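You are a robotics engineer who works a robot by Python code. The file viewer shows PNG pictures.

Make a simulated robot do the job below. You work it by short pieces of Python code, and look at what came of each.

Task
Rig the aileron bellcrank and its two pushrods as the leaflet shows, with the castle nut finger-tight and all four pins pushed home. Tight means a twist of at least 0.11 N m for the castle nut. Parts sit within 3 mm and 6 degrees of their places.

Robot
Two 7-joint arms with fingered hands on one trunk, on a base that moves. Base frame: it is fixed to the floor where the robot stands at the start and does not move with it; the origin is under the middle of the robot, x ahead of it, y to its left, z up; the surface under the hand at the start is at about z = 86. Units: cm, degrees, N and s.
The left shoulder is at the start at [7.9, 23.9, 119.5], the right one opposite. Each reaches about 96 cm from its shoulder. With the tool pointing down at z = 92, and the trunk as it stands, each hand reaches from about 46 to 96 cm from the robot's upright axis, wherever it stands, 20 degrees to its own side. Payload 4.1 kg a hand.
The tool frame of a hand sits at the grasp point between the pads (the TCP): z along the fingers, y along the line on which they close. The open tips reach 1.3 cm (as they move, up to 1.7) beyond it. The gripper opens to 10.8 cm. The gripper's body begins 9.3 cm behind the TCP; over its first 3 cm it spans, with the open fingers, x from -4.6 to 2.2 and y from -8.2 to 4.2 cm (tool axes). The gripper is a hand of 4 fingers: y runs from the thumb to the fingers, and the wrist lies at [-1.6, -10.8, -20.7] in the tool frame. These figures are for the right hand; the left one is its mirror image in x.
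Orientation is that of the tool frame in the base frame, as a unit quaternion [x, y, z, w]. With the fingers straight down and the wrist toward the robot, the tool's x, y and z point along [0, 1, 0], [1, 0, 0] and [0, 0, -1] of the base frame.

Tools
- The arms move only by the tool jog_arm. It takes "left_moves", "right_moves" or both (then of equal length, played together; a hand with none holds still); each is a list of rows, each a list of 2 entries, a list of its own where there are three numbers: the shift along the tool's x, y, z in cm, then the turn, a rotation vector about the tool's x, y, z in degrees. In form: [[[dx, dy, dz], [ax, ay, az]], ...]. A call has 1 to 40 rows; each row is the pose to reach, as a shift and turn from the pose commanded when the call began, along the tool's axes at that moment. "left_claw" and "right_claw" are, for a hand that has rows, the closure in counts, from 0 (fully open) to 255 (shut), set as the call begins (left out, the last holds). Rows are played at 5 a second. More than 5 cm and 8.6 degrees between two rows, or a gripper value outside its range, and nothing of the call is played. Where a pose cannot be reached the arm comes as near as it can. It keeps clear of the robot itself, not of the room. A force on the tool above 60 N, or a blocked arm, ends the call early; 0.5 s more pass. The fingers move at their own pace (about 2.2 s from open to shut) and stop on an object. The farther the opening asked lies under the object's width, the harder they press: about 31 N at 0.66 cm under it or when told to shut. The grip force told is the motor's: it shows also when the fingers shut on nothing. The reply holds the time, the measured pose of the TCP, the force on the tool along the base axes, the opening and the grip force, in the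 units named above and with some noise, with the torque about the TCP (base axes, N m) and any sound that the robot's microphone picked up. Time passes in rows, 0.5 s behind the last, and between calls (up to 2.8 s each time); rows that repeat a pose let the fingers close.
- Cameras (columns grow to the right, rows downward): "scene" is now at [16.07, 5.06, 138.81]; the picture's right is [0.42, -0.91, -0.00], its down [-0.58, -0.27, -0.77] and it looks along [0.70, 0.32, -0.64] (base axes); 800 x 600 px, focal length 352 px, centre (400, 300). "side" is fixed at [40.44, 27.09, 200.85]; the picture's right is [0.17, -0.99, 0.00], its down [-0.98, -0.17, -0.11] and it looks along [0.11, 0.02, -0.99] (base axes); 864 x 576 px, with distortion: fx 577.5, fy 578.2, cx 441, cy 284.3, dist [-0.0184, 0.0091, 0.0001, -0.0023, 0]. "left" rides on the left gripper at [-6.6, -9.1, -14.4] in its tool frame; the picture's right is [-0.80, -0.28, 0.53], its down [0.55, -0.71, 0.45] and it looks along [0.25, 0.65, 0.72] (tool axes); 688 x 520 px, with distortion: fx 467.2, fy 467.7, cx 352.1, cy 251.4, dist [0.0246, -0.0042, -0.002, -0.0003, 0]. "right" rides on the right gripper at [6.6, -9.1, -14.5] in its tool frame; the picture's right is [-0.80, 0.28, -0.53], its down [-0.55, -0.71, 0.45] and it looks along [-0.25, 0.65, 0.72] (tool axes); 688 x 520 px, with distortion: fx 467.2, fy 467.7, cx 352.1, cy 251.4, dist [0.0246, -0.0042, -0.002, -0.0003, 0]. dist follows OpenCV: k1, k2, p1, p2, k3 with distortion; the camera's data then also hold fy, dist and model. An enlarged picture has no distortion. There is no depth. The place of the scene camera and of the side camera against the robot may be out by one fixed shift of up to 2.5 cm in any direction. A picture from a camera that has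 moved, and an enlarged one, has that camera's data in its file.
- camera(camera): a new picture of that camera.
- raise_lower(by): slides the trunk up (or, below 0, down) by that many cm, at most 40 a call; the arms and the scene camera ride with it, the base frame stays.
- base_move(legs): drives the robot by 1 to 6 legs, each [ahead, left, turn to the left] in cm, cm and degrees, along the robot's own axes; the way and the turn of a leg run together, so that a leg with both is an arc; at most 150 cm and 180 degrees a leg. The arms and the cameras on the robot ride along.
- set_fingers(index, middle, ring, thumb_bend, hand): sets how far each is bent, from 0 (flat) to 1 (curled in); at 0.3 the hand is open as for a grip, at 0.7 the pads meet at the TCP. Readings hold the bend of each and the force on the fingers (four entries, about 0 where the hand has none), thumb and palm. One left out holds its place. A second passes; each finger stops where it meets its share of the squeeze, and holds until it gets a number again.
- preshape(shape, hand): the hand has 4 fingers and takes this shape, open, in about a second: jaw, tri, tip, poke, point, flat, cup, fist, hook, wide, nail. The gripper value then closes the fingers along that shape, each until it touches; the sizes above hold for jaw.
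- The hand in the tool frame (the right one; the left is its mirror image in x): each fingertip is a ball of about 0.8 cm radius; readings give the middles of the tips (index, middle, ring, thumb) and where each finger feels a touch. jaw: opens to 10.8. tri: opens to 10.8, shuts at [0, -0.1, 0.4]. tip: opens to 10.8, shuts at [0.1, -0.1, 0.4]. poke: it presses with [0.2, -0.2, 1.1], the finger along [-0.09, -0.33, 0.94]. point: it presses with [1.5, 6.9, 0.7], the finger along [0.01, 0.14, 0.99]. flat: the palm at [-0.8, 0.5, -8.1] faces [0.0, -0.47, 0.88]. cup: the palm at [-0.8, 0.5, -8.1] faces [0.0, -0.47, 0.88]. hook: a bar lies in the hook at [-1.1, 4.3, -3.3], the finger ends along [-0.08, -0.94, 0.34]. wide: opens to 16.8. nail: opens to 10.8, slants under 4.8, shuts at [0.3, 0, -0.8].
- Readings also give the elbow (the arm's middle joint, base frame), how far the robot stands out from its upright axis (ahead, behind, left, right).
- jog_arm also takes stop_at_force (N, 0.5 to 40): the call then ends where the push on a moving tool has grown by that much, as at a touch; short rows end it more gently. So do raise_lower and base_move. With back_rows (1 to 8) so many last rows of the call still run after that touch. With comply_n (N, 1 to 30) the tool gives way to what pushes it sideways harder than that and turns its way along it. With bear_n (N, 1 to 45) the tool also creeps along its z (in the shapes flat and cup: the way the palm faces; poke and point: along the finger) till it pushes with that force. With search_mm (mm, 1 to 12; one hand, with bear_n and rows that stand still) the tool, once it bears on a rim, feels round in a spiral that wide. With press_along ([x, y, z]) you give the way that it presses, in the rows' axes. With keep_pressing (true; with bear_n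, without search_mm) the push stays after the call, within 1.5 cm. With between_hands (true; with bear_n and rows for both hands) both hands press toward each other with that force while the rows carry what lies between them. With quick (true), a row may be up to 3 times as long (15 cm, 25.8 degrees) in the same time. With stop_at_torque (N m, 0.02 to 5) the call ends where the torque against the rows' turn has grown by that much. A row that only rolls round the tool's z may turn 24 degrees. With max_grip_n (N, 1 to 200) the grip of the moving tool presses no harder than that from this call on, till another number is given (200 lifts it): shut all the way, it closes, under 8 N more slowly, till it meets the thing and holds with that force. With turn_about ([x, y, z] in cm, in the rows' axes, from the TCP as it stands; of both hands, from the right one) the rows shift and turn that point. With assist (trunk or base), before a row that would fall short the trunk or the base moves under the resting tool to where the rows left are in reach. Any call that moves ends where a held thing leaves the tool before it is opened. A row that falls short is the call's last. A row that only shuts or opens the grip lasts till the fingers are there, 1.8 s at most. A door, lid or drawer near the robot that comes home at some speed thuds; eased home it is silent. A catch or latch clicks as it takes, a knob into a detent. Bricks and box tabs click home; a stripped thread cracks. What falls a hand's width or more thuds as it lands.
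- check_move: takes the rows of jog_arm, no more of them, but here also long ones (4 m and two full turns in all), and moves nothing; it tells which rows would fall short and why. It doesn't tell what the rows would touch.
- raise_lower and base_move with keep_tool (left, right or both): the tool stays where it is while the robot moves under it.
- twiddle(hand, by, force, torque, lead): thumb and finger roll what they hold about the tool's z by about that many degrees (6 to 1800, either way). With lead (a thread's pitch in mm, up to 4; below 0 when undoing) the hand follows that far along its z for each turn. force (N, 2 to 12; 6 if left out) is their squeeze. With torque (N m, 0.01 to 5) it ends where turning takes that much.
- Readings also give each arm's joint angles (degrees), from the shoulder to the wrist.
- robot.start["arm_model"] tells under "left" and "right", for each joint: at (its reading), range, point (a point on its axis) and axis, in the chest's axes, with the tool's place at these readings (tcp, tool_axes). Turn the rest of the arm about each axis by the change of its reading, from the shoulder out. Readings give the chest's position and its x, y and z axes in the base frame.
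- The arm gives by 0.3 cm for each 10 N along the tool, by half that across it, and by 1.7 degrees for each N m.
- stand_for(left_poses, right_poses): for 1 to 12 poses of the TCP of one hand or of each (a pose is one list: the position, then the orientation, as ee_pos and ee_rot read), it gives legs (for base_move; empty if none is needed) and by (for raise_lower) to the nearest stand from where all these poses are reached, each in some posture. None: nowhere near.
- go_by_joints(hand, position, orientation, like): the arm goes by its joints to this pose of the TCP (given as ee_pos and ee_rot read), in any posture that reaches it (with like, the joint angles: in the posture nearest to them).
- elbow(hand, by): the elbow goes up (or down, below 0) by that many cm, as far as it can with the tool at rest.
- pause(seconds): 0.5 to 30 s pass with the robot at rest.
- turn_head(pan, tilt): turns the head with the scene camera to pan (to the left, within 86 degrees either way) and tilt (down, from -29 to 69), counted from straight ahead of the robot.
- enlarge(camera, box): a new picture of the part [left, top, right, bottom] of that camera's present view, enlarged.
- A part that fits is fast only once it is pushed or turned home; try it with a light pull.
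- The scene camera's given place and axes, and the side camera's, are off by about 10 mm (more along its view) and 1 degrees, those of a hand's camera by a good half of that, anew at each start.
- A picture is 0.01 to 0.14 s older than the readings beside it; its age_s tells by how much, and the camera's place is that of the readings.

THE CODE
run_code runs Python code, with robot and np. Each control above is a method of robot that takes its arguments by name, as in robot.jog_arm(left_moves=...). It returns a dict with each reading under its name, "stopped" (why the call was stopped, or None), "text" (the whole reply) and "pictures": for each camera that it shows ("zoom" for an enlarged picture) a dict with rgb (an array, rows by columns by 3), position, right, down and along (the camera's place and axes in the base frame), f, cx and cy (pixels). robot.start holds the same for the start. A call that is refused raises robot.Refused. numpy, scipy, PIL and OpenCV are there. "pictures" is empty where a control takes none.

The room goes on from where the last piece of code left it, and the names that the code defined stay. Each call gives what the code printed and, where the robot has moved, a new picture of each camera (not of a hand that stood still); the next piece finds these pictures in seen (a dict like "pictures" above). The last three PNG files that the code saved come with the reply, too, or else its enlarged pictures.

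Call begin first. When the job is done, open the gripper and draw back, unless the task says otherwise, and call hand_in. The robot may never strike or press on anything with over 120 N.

Request:
begin()

```text
The code runs in /workdir/runs/start0.
time: 0.0
left_ee_pos: [52.36, 42.62, 114.86]
left_ee_rot: [0.707, 0.707, -0.002, -0.001]
left_ft_force: [-0.2, -0.9, -0.7]
left_wrist_torque: [0.01, -0.03, 0.0]
left_grip_width: 10.8
left_grasp_force: 0.2
left_shape: jaw
left_bend: [0.3, 0.3, 0.3, 0.3]
left_finger forces: [0.0, 0.0, 0.0, 0.1, 0.0, 0.0]
left_fingertips: [[-0.96, 6.12, 0.37], [1.1, 6.23, 0.41], [2.75, 6.2, 0.05], [0.69, -6.09, 0.17]]
left_joint angles: [25.2, 82.1, 6.5, 130.5, 77.5, -92.1, 45.8]
left_elbow: [17.38, 61.28, 117.21]
right_ee_pos: [56.08, -3.39, 121.02]
right_ee_rot: [0.707, 0.707, -0.001, -0.001]
right_ft_force: [-0.2, -0.2, 0.3]
right_wrist_torque: [0.0, 0.02, -0.04]
right_grip_width: 10.79
right_grasp_force: 0.0
right_shape: jaw
right_bend: [0.3, 0.3, 0.3, 0.3]
right_finger forces: [0.0, 0.0, 0.0, 0.0, 0.0, 0.0]
right_fingertips: [[0.88, 6.08, 0.53], [-1.05, 6.21, 0.39], [-2.87, 6.19, 0.01], [-0.7, -6.09, 0.21]]
right_joint angles: [95.1, 44.7, -48.5, 102.5, -109.0, 105.7, -109.2]
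right_elbow: [43.92, -36.48, 131.4]
trunk travel left (down, up): [-70.0, 24.0]
robot x, y, heading: [0.14, -0.02, 0.0]
stands out: [64.3, 28.9, 69.0, 43.8]
chest position: [0.44, 0.2, 119.33]
chest axes: [[1.0, 0.0, -0.0037], [0.0, 1.0, -0.0015], [0.0037, 0.0015, 1.0]]
head pan, tilt: [24.7, 39.6]
at 0 s; pictures: scene, right, left, side
```

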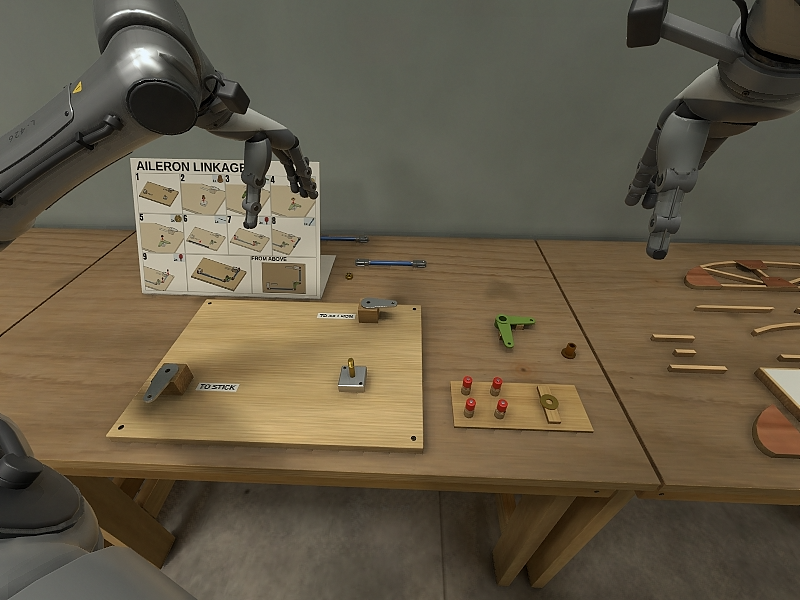

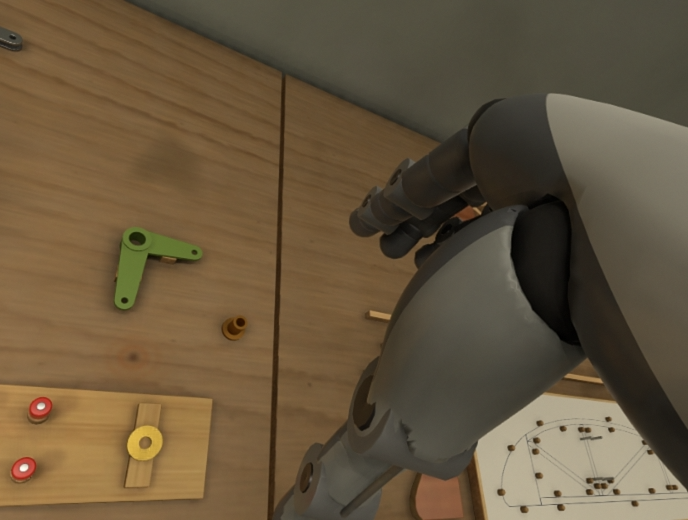

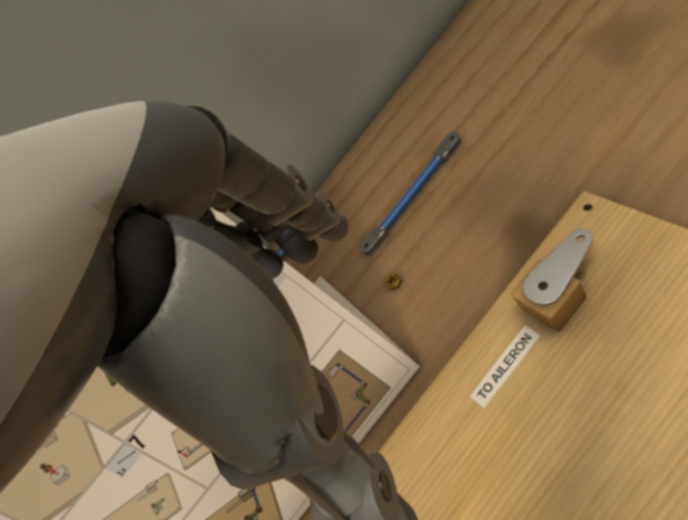

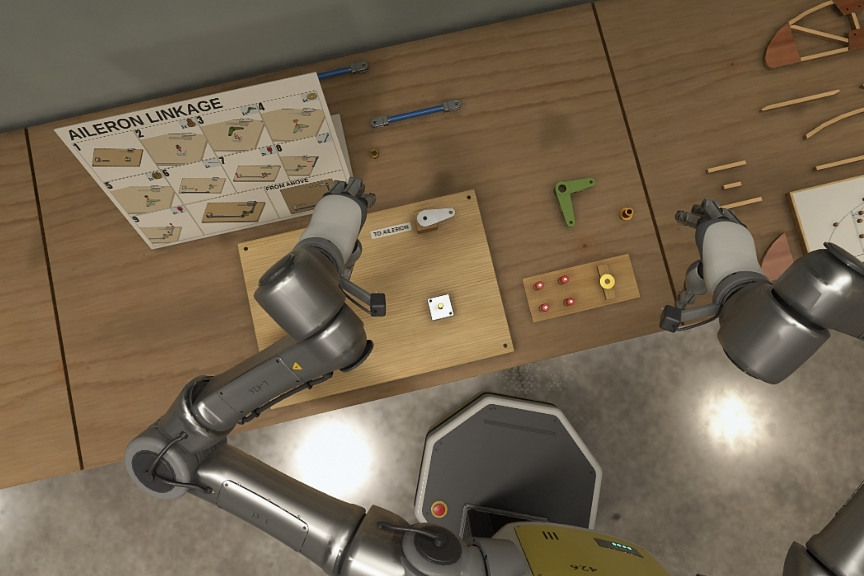

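```python
from PIL import Image
import cv2, json
print(robot.start.keys())
print(robot.start["arm_model"])
r=robot.enlarge(camera="side", box=[50,60,360,260])
Image.fromarray(r["pictures"]["zoom"]["rgb"]).save("a.png")
print({k:v for k,v in r["pictures"]["zoom"].items() if k!='rgb'})
r=robot.enlarge(camera="scene", box=[125,150,335,305])
Image.fromarray(r["pictures"]["zoom"]["rgb"]).save("b.png")
```

```text
dict_keys(['stopped', 'text', 'time', 'left_ee_pos', 'left_ee_rot', 'left_ft_force', 'left_wrist_torque', 'left_grip_width', 'left_grasp_force', 'left_shape', 'left_bend', 'left_finger forces', 'left_fingertips', 'left_joint angles', 'left_elbow', 'right_ee_pos', 'right_ee_rot', 'right_ft_force', 'right_wrist_torque', 'right_grip_width', 'right_grasp_force', 'right_shape', 'right_bend', 'right_finger forces', 'right_fingertips', 'right_joint angles', 'right_elbow', 'trunk travel left (down, up)', 'robot x, y, heading', 'stands out', 'chest position', 'chest axes', 'head pan, tilt', 'pictures', 'arm_model'])
{'left': {'at': [25.21, 82.11, 6.49, 130.45, 77.52, -92.11, 45.78], 'range': [[-66.0, 170.0], [-23.0, 147.0], [-147.0, 147.0], [2.0, 144.0], [-164.0, 164.0], [-115.0, 115.0], [-172.0, 172.0]], 'point': [[6.56, 16.39, 0.08], [7.49, 23.69, 0.29], [9.57, 34.93, -0.82], [17.11, 60.82, -1.8], [24.91, 55.38, 3.77], [40.56, 43.83, 16.73], [43.9, 43.84, 12.36]], 'axis': [[0.0011, -0.9549, -0.2969], [0.9033, -0.1265, 0.41], [-0.1809, -0.9787, 0.0966], [0.4886, -0.1747, -0.8548], [-0.5321, 0.7168, -0.4507], [-0.5695, -0.6969, -0.436], [-0.6066, -0.0017, 0.795]], 'slides': [False, False, False, False, False, False, False], 'tcp': [51.51, 42.25, -3.9], 'tool_axes': [[-0.0004, 1.0, 0.0019], [1.0, 0.0004, 0.006], [0.006, 0.0019, -1.0]]}, 'right': {'at': [95.1, 44.69, -48.46, 102.47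, -108.98, 105.74, -109.15], 'range': [[-66.0, 170.0], [-23.0, 147.0], [-147.0, 147.0], [2.0, 144.0], [-164.0, 164.0], [-115.0, 115.0], [-172.0, 172.0]], 'point': [[6.56, -16.74, 0.03], [8.72, -23.41, 2.29], [18.86, -28.21, 4.75], [43.41, -36.78, 11.97], [47.24, -27.9, 17.27], [44.28, -5.36, 22.72], [47.61, -5.35, 18.35]], 'axis': [[-0.0011, -0.9558, 0.2941], [0.0923, -0.2929, -0.9517], [0.8827, -0.4182, 0.2144], [-0.3747, -0.3509, 0.8582], [0.0864, 0.9084, 0.4091], [-0.7511, 0.3291, -0.5723], [0.6065, 0.0018, -0.7951]], 'slides': [False, False, False, False, False, False, False], 'tcp': [55.22, -3.69, 2.09], 'tool_axes': [[-0.0002, 1.0, 0.0021], [1.0, 0.0002, 0.0059], [0.0059, 0.0021, -1.0]]}}
{'position': array([ 40.44,  27.09, 200.85]), 'right': array([ 0.1675, -0.9859,  0.    ]), 'down': array([-0.9798, -0.1664, -0.1106]), 'along': array([ 0.109 ,  0.0185, -0.9939]), 'f': 1603.8, 'cx': 1088.8, 'cy': 634.3, 'age_s': 0.104}
at 0 s; pictures: a.png, b.png
```

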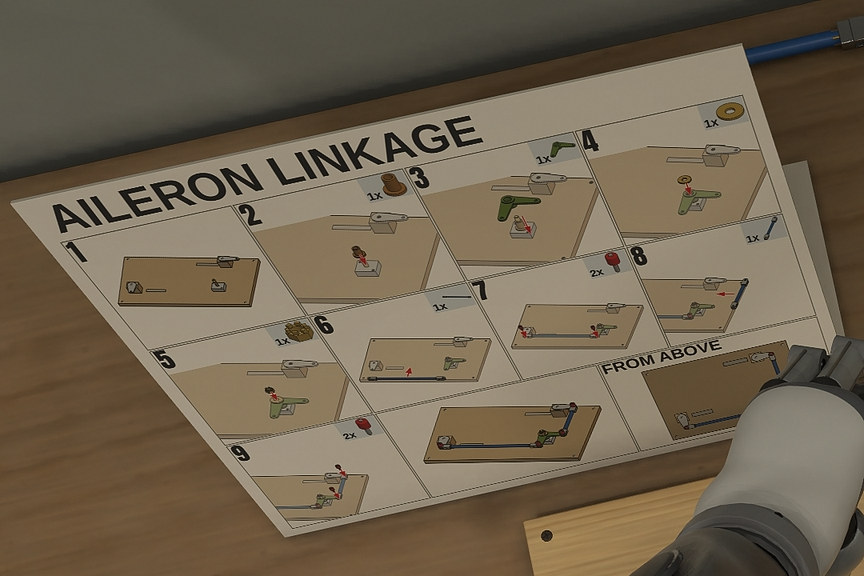

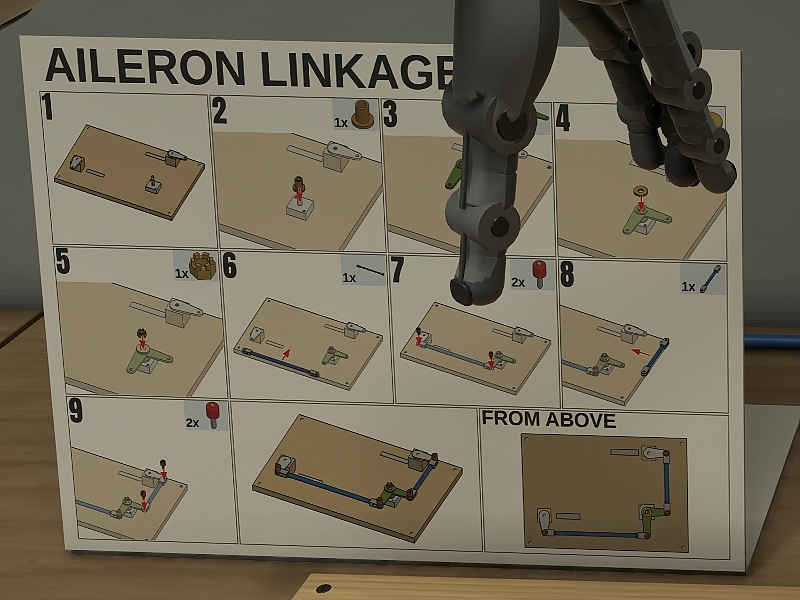

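```python
def zoom(cam, box, name):
    r=robot.enlarge(camera=cam, box=box)
    p=r["pictures"]["zoom"]
    Image.fromarray(p["rgb"]).save(name)
    return p
zoom("scene",[183,250,323,302],"a.png")
zoom("scene",[135,210,235,295],"b.png")
zoom("scene",[225,205,325,280],"c.png")
```

```text
at 0 s; pictures: a.png, b.png, c.png
```

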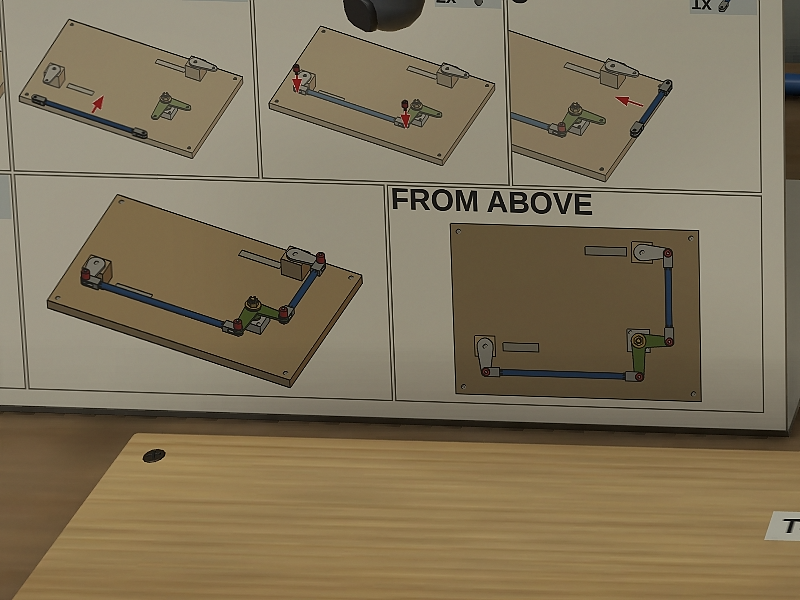

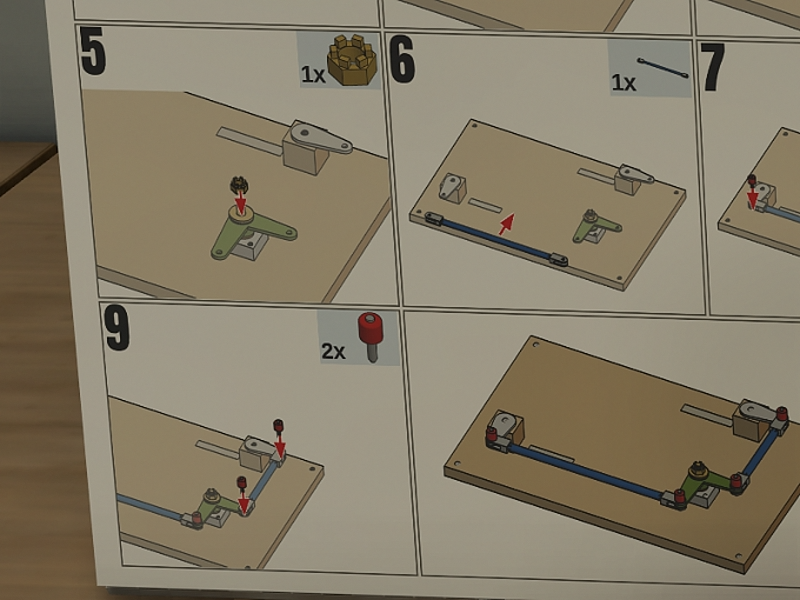

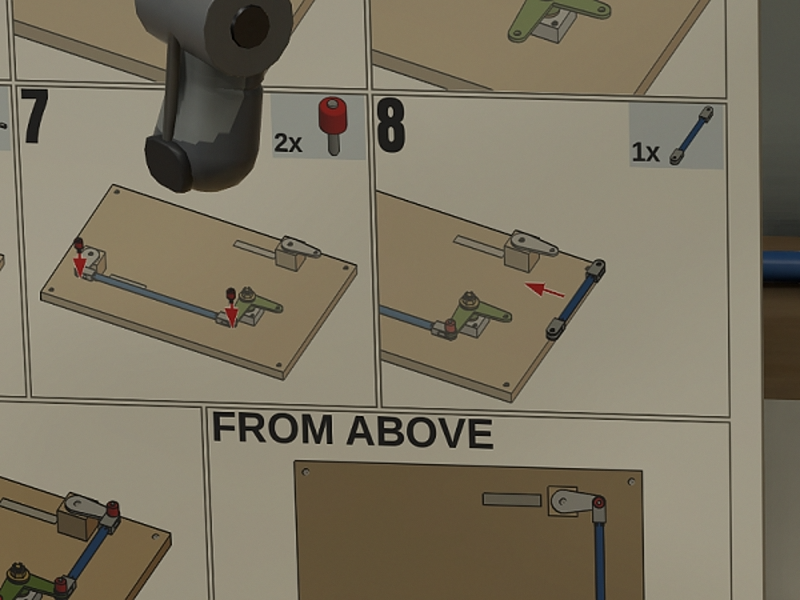

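```python
zoom("side",[510,165,690,330],"a.png")
zoom("side",[300,40,480,170],"b.png")
zoom("side",[360,180,540,360],"c.png")
```

```text
at 0 s; pictures: a.png, b.png, c.png
```

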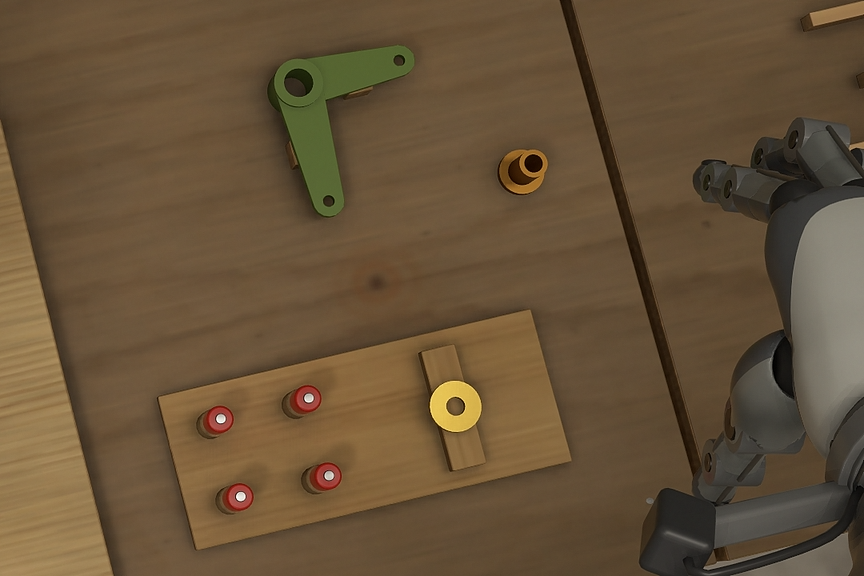

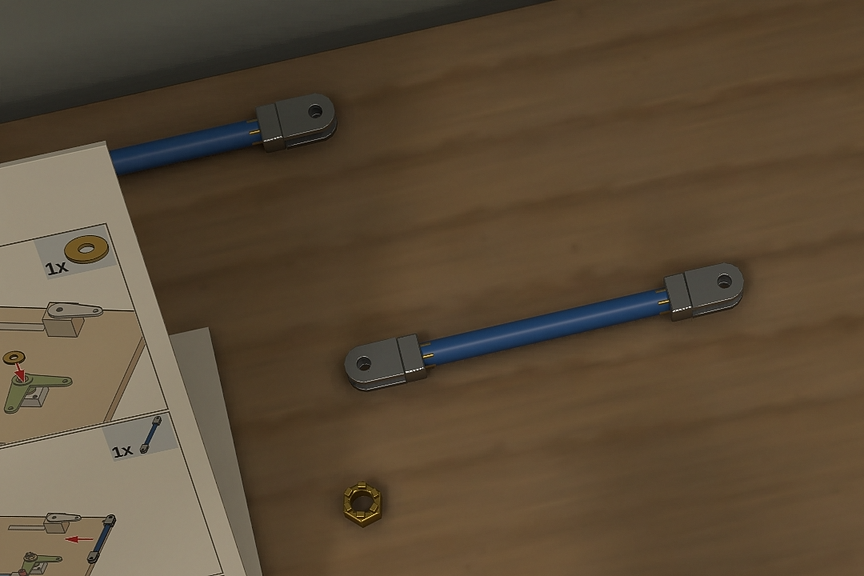

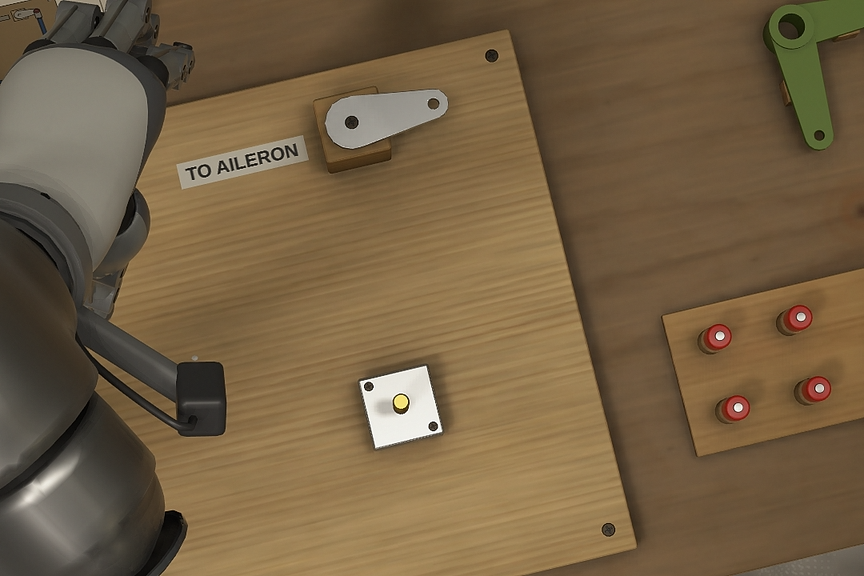

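```python
zoom("scene",[450,300,600,440],"a.png")
zoom("scene",[310,280,430,400],"b.png")
zoom("scene",[130,340,250,430],"c.png")
```

```text
at 0 s; pictures: a.png, b.png, c.png
```

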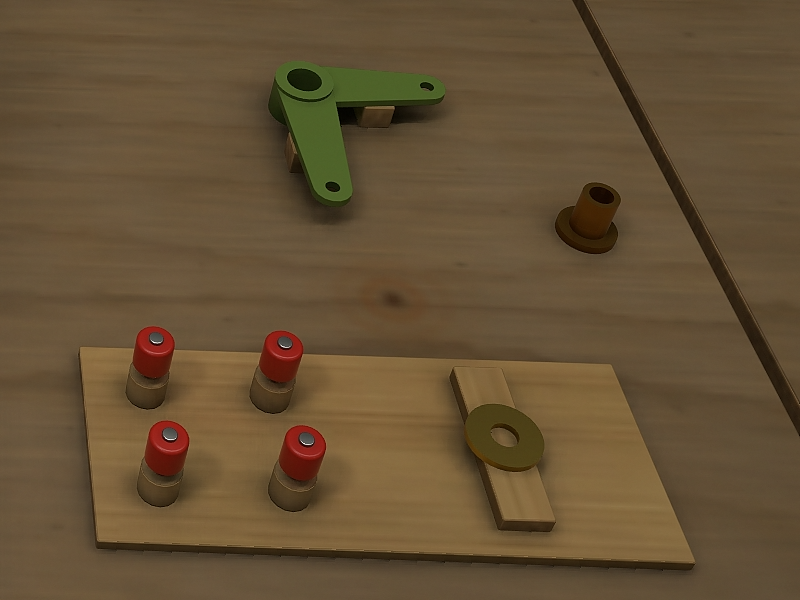

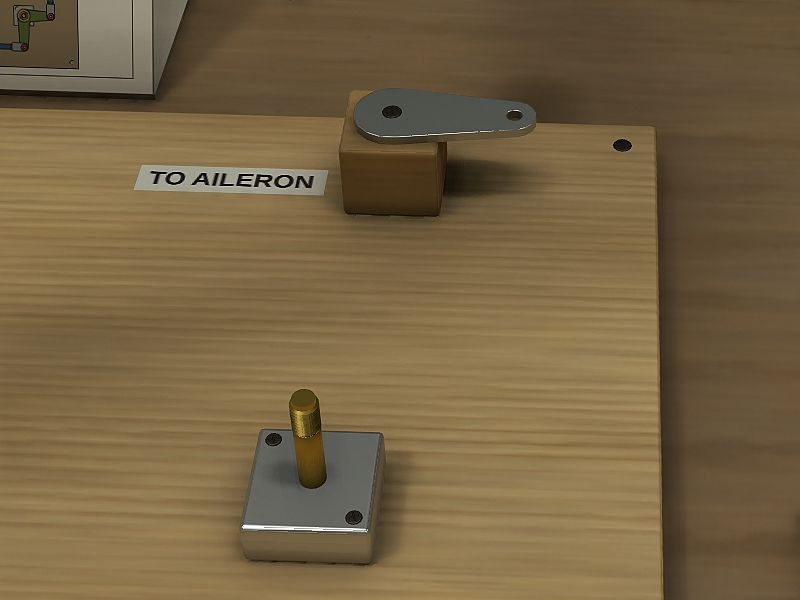

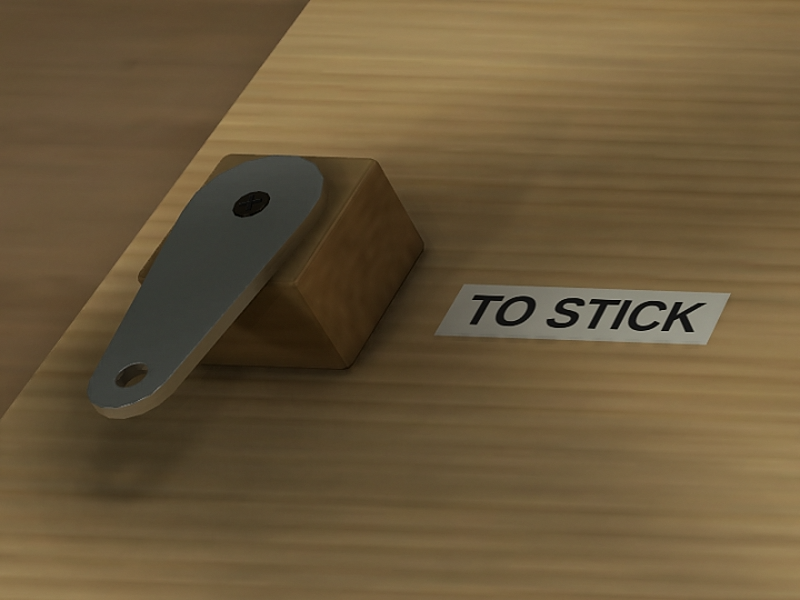

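```python
import time
from scipy.spatial.transform import Rotation as Rot
np.set_printoptions(precision=3, suppress=True, linewidth=160)
S=robot.start["pictures"]
for k,v in S.items():
    print(k,{a:b for a,b in v.items() if a!='rgb'})
def ray(p,u,v):
    f=p['f']; fy=p.get('fy',f)
    if p.get('dist') is not None:
        K=np.array([[f,0,p['cx']],[0,fy,p['cy']],[0,0,1.]])
        x,y=cv2.undistortPoints(np.array([[[u,v]]],float),K,np.array(p['dist'],float))[0,0]
    else:
        x=(u-p['cx'])/f; y=(v-p['cy'])/fy
    d=np.array(p['right'])*x+np.array(p['down'])*y+np.array(p['along'])
    return np.array(p['position'],float), d/np.linalg.norm(d)
def onz(p,u,v,z):
    o,d=ray(p,u,v); return o+d*(z-o[2])/d[2]
def tri(*rs):
    A=np.zeros((3,3));b=np.zeros(3)
    for o,d in rs:
        M=np.eye(3)-np.outer(d,d);A+=M;b+=M@o
    X=np.linalg.solve(A,b)
    return X,[float(np.linalg.norm(np.cross(X-o,d))) for o,d in rs]
def proj(p,X):
    X=np.array(X,float)-np.array(p['position'])
    c=np.array([X@p['right'],X@p['down'],X@p['along']])
    f=p['f']; fy=p.get('fy',f)
    K=np.array([[f,0,p['cx']],[0,fy,p['cy']],[0,0,1.]])
    d=np.array(p['dist'],float) if p.get('dist') is not None else np.zeros(5)
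    return cv2.projectPoints(c.reshape(1,1,3),np.zeros(3),np.zeros(3),K,d)[0][0,0]
pts={'stud':((351,360),(440.5,306)),'bush':((571,345),(627,213)),'hub':((502,318),(563,188)),'washer':((549,401),(607,282)),
'ailhole':((393,302),(450,212)),'nut':((349,275),(374,153)),'rodR':((422,262),(456,104)),'rodL':((359,262),(376,121)),'longR':((365,238),(362,67)),
'cornerFR':((413,438),(505,346)),'cornerBR':((417,307),(468,197)),'cornerBL':((209,303),(246,249)),'pin':((467,380),(540,285))}
for k,(a,b) in pts.items():
    print(k,*tri(ray(S['scene'],*a),ray(S['side'],*b)))
```

```text
scene {'position': array([ 16.07,   5.06, 138.81]), 'right': array([ 0.417, -0.909, -0.   ]), 'down': array([-0.582, -0.267, -0.768]), 'along': array([ 0.698,  0.321, -0.64 ]), 'f': 351.7, 'cx': 400.0, 'cy': 300.0, 'age_s': 0.11}
right {'position': array([ 47.1 ,   3.19, 135.32]), 'right': array([ 0.284, -0.797,  0.533]), 'down': array([-0.706, -0.55 , -0.446]), 'along': array([ 0.648, -0.25 , -0.719]), 'f': 467.2, 'cx': 352.1, 'cy': 251.4, 'fy': 467.7, 'dist': array([ 0.025, -0.004, -0.002, -0.   ,  0.   ]), 'model': 'radial', 'age_s': 0.124}
left {'position': array([ 43.25,  36.12, 129.4 ]), 'right': array([-0.284, -0.8  , -0.529]), 'down': array([-0.707,  0.547, -0.448]), 'along': array([ 0.648,  0.247, -0.72 ]), 'f': 467.2, 'cx': 352.1, 'cy': 251.4, 'fy': 467.7, 'dist': array([ 0.025, -0.004, -0.002, -0.   ,  0.   ]), 'model': 'radial', 'age_s': 0.128}
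side {'position': array([ 40.44,  27.09, 200.85]), 'right': array([ 0.168, -0.986,  0.   ]), 'down': array([-0.98 , -0.166, -0.111]), 'along': array([ 0.109,  0.018, -0.994]), 'f': 577.5, 'cx': 441.0, 'cy': 284.3, 'fy': 578.2, 'dist': array([-0.018,  0.009,  0.   , -0.002,  0.   ]), 'model': 'radial', 'age_s': 0.104}
stud [48.094 28.641 93.311] [0.17942098135636045, 0.1794209813563778]
bush [73.355 -5.482 87.559] [0.21917991768767134, 0.21917991768766248]
hub [76.346  8.254 87.004] [0.14953988724801942, 0.14953988724801784]
washer [58.986 -3.442 86.615] [0.035137604223586597, 0.03513760422359012]
ailhole [66.545 29.808 91.466] [0.05872712285887486, 0.05872712285887279]
nut [77.333 47.429 86.079] [0.1583983324782585, 0.15839833247826415]
rodR [90.476 32.571 86.233] [0.17190515138856174, 0.17190515138858464]
rodL [84.255 48.401 85.617] [0.2378858541723374, 0.23788585417237126]
longR [95.354 53.047 86.074] [0.09168347229888861, 0.09168347229887429]
cornerFR [42.933 14.951 86.921] [0.20195594406434023, 0.20195594406434839]
cornerBR [71.307 26.567 87.449] [0.25898865832116647, 0.25898865832116685]
cornerBL [52.988 68.626 88.011] [0.36032485266427783, 0.3603248526642736]
pin [55.765 10.24  88.807] [0.18061431415837756, 0.18061431415836865]
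at 0 s; pictures: none, as the robot has not moved
```

```python
TH=np.radians(23.0)
RT=Rot.from_euler('z',TH).as_matrix()
def toT(X): return RT.T@np.array(X,float)
def toB(X): return RT@np.array(X,float)
pts2={'leafTR':((320,162),(316,72.5)),'leafTL':((131,158),(54,128)),'leafBL':((141,294),(152,249)),'footBackR':((335,255),(341,114)),'seamBack':((536,240),(594,2))}
for k,(a,b) in list(pts.items())+list(pts2.items()):
    X,e=tri(ray(S['scene'],*a),ray(S['side'],*b)); print(k,toT(X),round(e[0],2))
for uv in [(10,487),(400,384),(660,335)]: print('edge',toT(onz(S['side'],*uv,85.5)))
for uv in [(10,133),(400,45),(590,3)]: print('back',toT(onz(S['side'],*uv,85.5)))
print('stick',toT(onz(S['scene'],149.5,397.5,91.4)))
L=[]
for i in range(8):
    r=robot.pause(seconds=0.5); L.append(np.r_[r['right_ee_pos'],r['right_ee_rot'],r['right_ft_force'],r['robot x, y, heading']])
print(np.array(L)); print(r['text'])
```

```text
stud [55.462  7.573 93.311] 0.18
bush [ 65.381 -33.709  87.559] 0.22
hub [ 73.501 -22.233  87.004] 0.15
washer [ 52.952 -26.216  86.615] 0.04
ailhole [72.902  1.437 91.466] 0.06
nut [89.717 13.442 86.079] 0.16
rodR [96.01  -5.37  86.233] 0.17
rodL [96.469 11.633 85.617] 0.24
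longR [108.5    11.572  86.074] 0.09
cornerFR [45.362 -3.013 86.921] 0.2
cornerBR [76.018 -3.407 87.449] 0.26
cornerBL [75.59  42.466 88.011] 0.36
pin [ 55.333 -12.363  88.807] 0.18
leafTR [ 95.305  18.407 112.546] 0.07
leafTL [ 95.714  60.8   112.893] 0.06
leafBL [80.29  61.41  86.404] 0.45
footBackR [99.461 18.507 85.856] 0.4
seamBack [112.658 -40.517  83.87 ] 0.04
edge [41.099 96.632 85.5  ]
edge [42.934 18.595 85.5  ]
edge [ 40.264 -34.109  85.5  ]
back [111.736  85.906  85.5  ]
back [111.717   2.807  85.5  ]
back [111.73  -38.889  85.5  ]
stick [48.444 38.926 91.4  ]
[[ 56.07   -3.44  121.04    0.707   0.707  -0.002   0.     -0.3     0.3    -0.1     0.14   -0.02    0.   ]
 [ 56.07   -3.44  121.05    0.707   0.707  -0.002   0.     -0.7    -1.1    -0.1     0.14   -0.02    0.   ]
 [ 56.07   -3.44  121.04    0.707   0.707  -0.002   0.     -0.7     0.3     0.      0.14   -0.02    0.   ]
 [ 56.07   -3.44  121.04    0.707   0.707  -0.002   0.      0.8    -0.2     0.2     0.14   -0.02    0.   ]
 [ 56.07   -3.44  121.04    0.707   0.707  -0.002   0.     -0.8    -0.6    -0.2     0.14   -0.02    0.   ]
 [ 56.07   -3.44  121.04    0.707   0.707  -0.002   0.      0.2     0.5     0.2     0.14   -0.02    0.   ]
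 [ 56.07   -3.44  121.04    0.707   0.707  -0.002   0.      0.1     0.     -0.3     0.14   -0.02    0.   ]
 [ 56.07   -3.44  121.04    0.707   0.707  -0.002   0.      0.3     0.5     0.5     0.14   -0.02    0.   ]]
time: 4.1
left_ee_pos: [52.32, 42.65, 114.84]
left_ee_rot: [0.707, 0.707, -0.002, -0.001]
left_ft_force: [0.0, -0.9, 0.2]
left_mean force: [0.07, 0.21, -0.06]
left_wrist_torque: [0.04, 0.01, 0.0]
left_grip_width: 10.8
left_grasp_force: 0.1
left_shape: jaw
left_bend: [0.3, 0.3, 0.3, 0.3]
left_finger forces: [0.0, 0.0, 0.0, 0.1, 0.0, 0.1]
left_fingertips: [[-0.96, 6.12, 0.37], [1.1, 6.23, 0.41], [2.75, 6.2, 0.05], [0.69, -6.09, 0.17]]
left_joint angles: [25.1, 82.1, 6.6, 130.4, 77.6, -92.1, 45.7]
left_elbow: [17.5, 60.84, 117.26]
right_ee_pos: [56.07, -3.44, 121.04]
right_ee_rot: [0.707, 0.707, -0.002, 0.0]
right_ft_force: [0.3, 0.5, 0.5]
right_mean force: [-0.5, 0.13, 0.03]
right_wrist_torque: [-0.01, 0.04, 0.03]
right_grip_width: 10.79
right_grasp_force: 0.1
right_shape: jaw
right_bend: [0.3, 0.3, 0.3, 0.3]
right_finger forces: [0.0, 0.1, 0.1, 0.0, 0.0, 0.0]
right_fingertips: [[0.88, 6.08, 0.53], [-1.05, 6.21, 0.39], [-2.87, 6.19, 0.01], [-0.7, -6.09, 0.21]]
right_joint angles: [95.1, 44.7, -48.5, 102.4, -108.9, 105.8, -109.2]
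right_elbow: [43.92, -36.48, 131.4]
trunk travel left (down, up): [-70.0, 24.0]
robot x, y, heading: [0.14, -0.02, 0.0]
stands out: [64.3, 28.9, 69.0, 43.8]
chest position: [0.43, 0.2, 119.33]
chest axes: [[1.0, 0.0, -0.0036], [0.0, 1.0, -0.0015], [0.0036, 0.0015, 1.0]]
head pan, tilt: [24.7, 39.6]
at 4 s; pictures: scene, side
```

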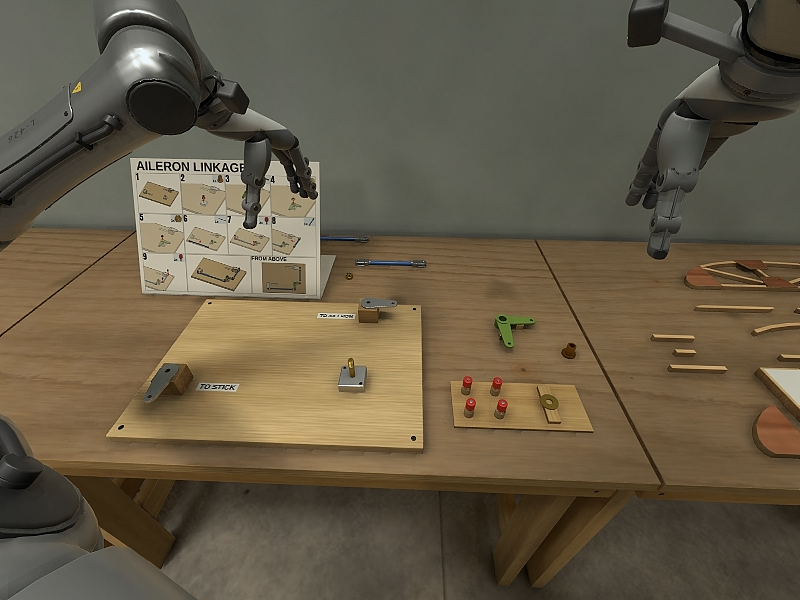

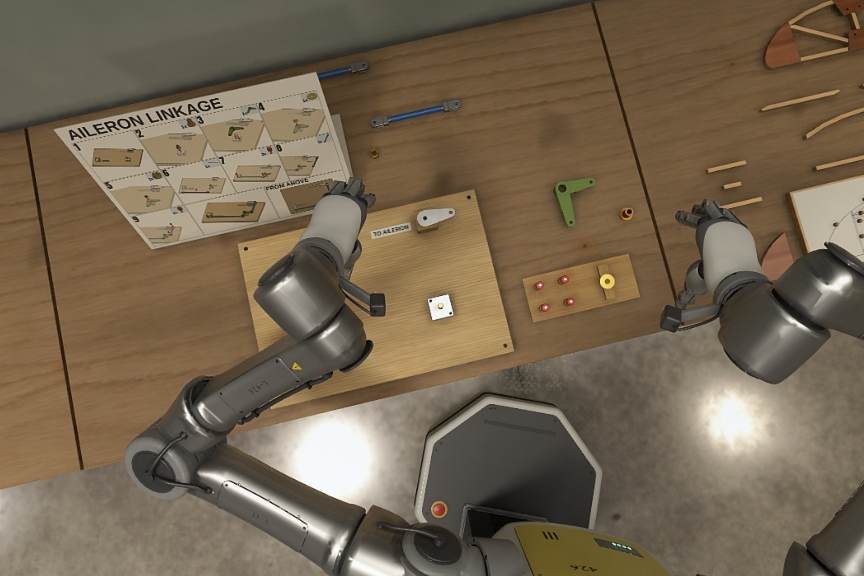

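```python
last=r
def upd(r):
    global last
    last=r; return r
R0=np.array([[0,1,0],[1,0,0],[0,0,-1.]]).T
def Rdown(yaw=0,pitch=0,roll=0):
    # orientation in table frame; pitch about tool x, roll about tool y (after yaw)
    return Rot.from_euler('z',yaw,degrees=True).as_matrix()@R0@Rot.from_euler('x',pitch,degrees=True).as_matrix()@Rot.from_euler('y',roll,degrees=True).as_matrix()
def pose(h,r=None):
    r=r or last
    return toT(r[h+'_ee_pos']), RT.T@Rot.from_quat(r[h+'_ee_rot']).as_matrix()
def rows_to(h,P,R=None,step=4.0,astep=7.5,n=None):
    p0,R0_=pose(h)
    if R is None: R=R0_
    d=R0_.T@(np.array(P,float)-p0); a=Rot.from_matrix(R0_.T@R).as_rotvec(degrees=True)
    if n is None: n=max(1,int(np.ceil(max(np.linalg.norm(d)/step,np.linalg.norm(a)/astep))))
    return [[(d*k/n).tolist(),(a*k/n).tolist()] for k in range(1,n+1)]
def show(h,r=None):
    r=r or last
    p,R=pose(h,r)
    e=Rot.from_matrix(R@R0.T).as_euler('ZYX',degrees=True)
    print(h,'T',p.round(2),'ypr',e.round(1),'F',toT(r.get(h+'_mean force',r[h+'_ft_force'])).round(1),'tq',toT(r[h+'_wrist_torque']).round(2),'w',r[h+'_grip_width'],'gf',r[h+'_grasp_force'],'stop',r['stopped'])
def jog(h,rows,claw=None,**kw):
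    a={h+'_moves':rows}
    if claw is not None: a[h+'_claw']=int(claw)
    return upd(robot.jog_arm(**a,**kw))
def go(h,P,R=None,step=4.0,astep=7.5,claw=None,fix=0,quiet=False,**kw):
    if R is None: R=pose(h)[1]
    rows=rows_to(h,P,R,step,astep)
    while len(rows)>40:
        r=jog(h,rows[:40],claw,**kw)
        if r['stopped']: show(h); return r
        rows=rows_to(h,P,R,step,astep)
    r=jog(h,rows,claw,**kw)
    for i in range(fix):
        if r['stopped']: break
        p,Rm=pose(h)
        if np.linalg.norm(p-P)<0.02 and Rot.from_matrix(Rm.T@R).magnitude()<np.radians(.2): break
        r=jog(h,rows_to(h,P,R,step,astep),None,**kw)
    if not quiet or r['stopped']: show(h)
    return r
def chk(h,P,R=None):
    rows=rows_to(h,P,R,8,15)
    r=robot.check_move(**{h+'_moves':rows}); print(r['text'])
def PT(p):
    q=dict(p)
    for k in ('position','right','down','along'): q[k]=toT(p[k])
    return q
r=upd(robot.base_move(legs=[[0,0,23]]))
print(r['text'])
r=upd(robot.turn_head(pan=0,tilt=45))
show('left');show('right')
```

```text
time: 6.1
left_ee_pos: [31.25, 59.75, 114.91]
left_ee_rot: [0.55, 0.835, -0.002, 0.002]
left_ft_force: [0.0, 0.9, 0.4]
left_wrist_torque: [-0.02, -0.02, -0.03]
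left_grip_width: 10.8
left_grasp_force: 0.0
left_shape: jaw
left_bend: [0.3, 0.3, 0.3, 0.3]
left_finger forces: [0.0, 0.1, 0.0, 0.1, 0.0, 0.0]
left_fingertips: [[-0.96, 6.12, 0.37], [1.1, 6.23, 0.41], [2.75, 6.2, 0.05], [0.69, -6.09, 0.17]]
left_joint angles: [25.0, 82.1, 6.7, 130.4, 77.6, -92.1, 45.7]
left_elbow: [-7.86, 62.94, 117.41]
right_ee_pos: [53.01, 19.09, 121.0]
right_ee_rot: [0.55, 0.835, -0.001, 0.001]
right_ft_force: [0.1, -0.3, 0.7]
right_wrist_torque: [-0.02, 0.0, 0.03]
right_grip_width: 10.79
right_grasp_force: 0.1
right_shape: jaw
right_bend: [0.3, 0.3, 0.3, 0.3]
right_finger forces: [0.0, 0.0, 0.1, 0.1, 0.1, 0.1]
right_fingertips: [[0.88, 6.08, 0.53], [-1.05, 6.21, 0.39], [-2.87, 6.19, 0.01], [-0.7, -6.09, 0.21]]
right_joint angles: [95.2, 44.6, -48.5, 102.4, -109.0, 105.8, -109.2]
right_elbow: [54.81, -16.18, 131.13]
trunk travel left (down, up): [-70.0, 24.0]
robot x, y, heading: [-0.22, 0.04, 23.1]
stands out: [64.3, 28.9, 69.1, 43.6]
chest position: [0.37, 0.38, 119.34]
chest axes: [[0.9192, 0.3937, -0.0035], [-0.3937, 0.9192, -0.0019], [0.0025, 0.0031, 1.0]]
head pan, tilt: [24.7, 39.6]
left T [ 52.16  42.66 114.86] ypr [ 0.3  0.  -0.2] F [ 0.9 -0.2  0.5] tq [-0.02  0.04  0.01] w 10.8 gf 0.0 stop None
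right T [ 56.03  -3.29 120.94] ypr [ 0.3  0.  -0.2] F [-0.   0.4 -0.2] tq [-0.02  0.01  0.  ] w 10.79 gf 0.1 stop None
at 7 s; pictures: scene, right, left, side
```

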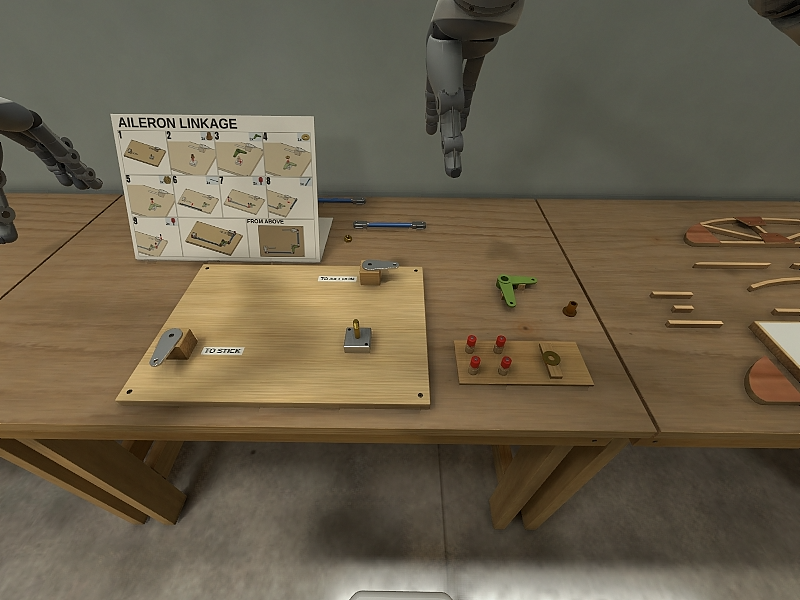

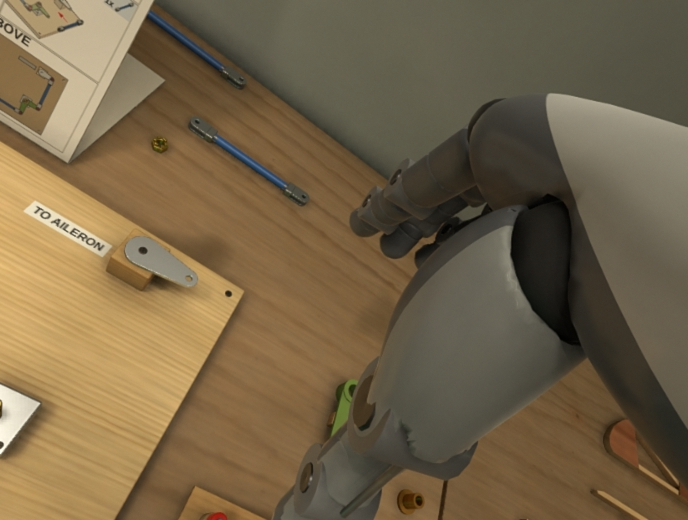

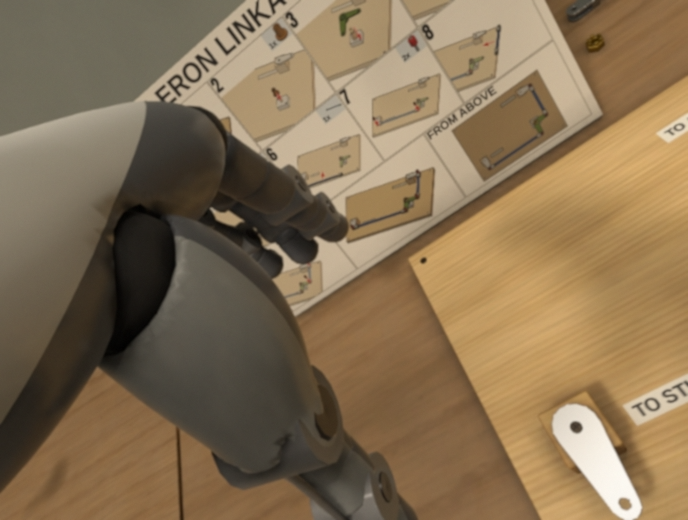

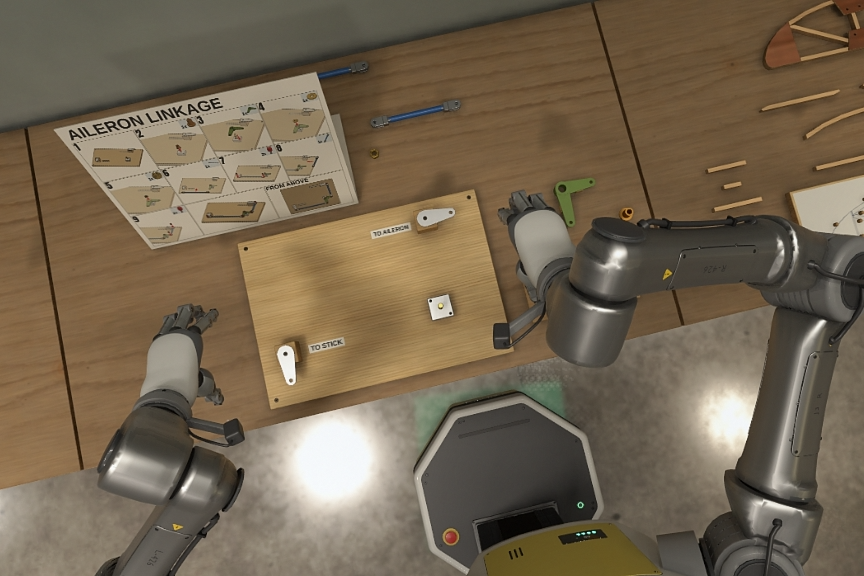

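```python
zoom("scene",[160,128,260,180],"a.png")
zoom("scene",[235,128,320,180],"b.png")
zoom("scene",[245,213,322,263],"c.png")
```

```text
at 7 s; pictures: a.png, b.png, c.png
```

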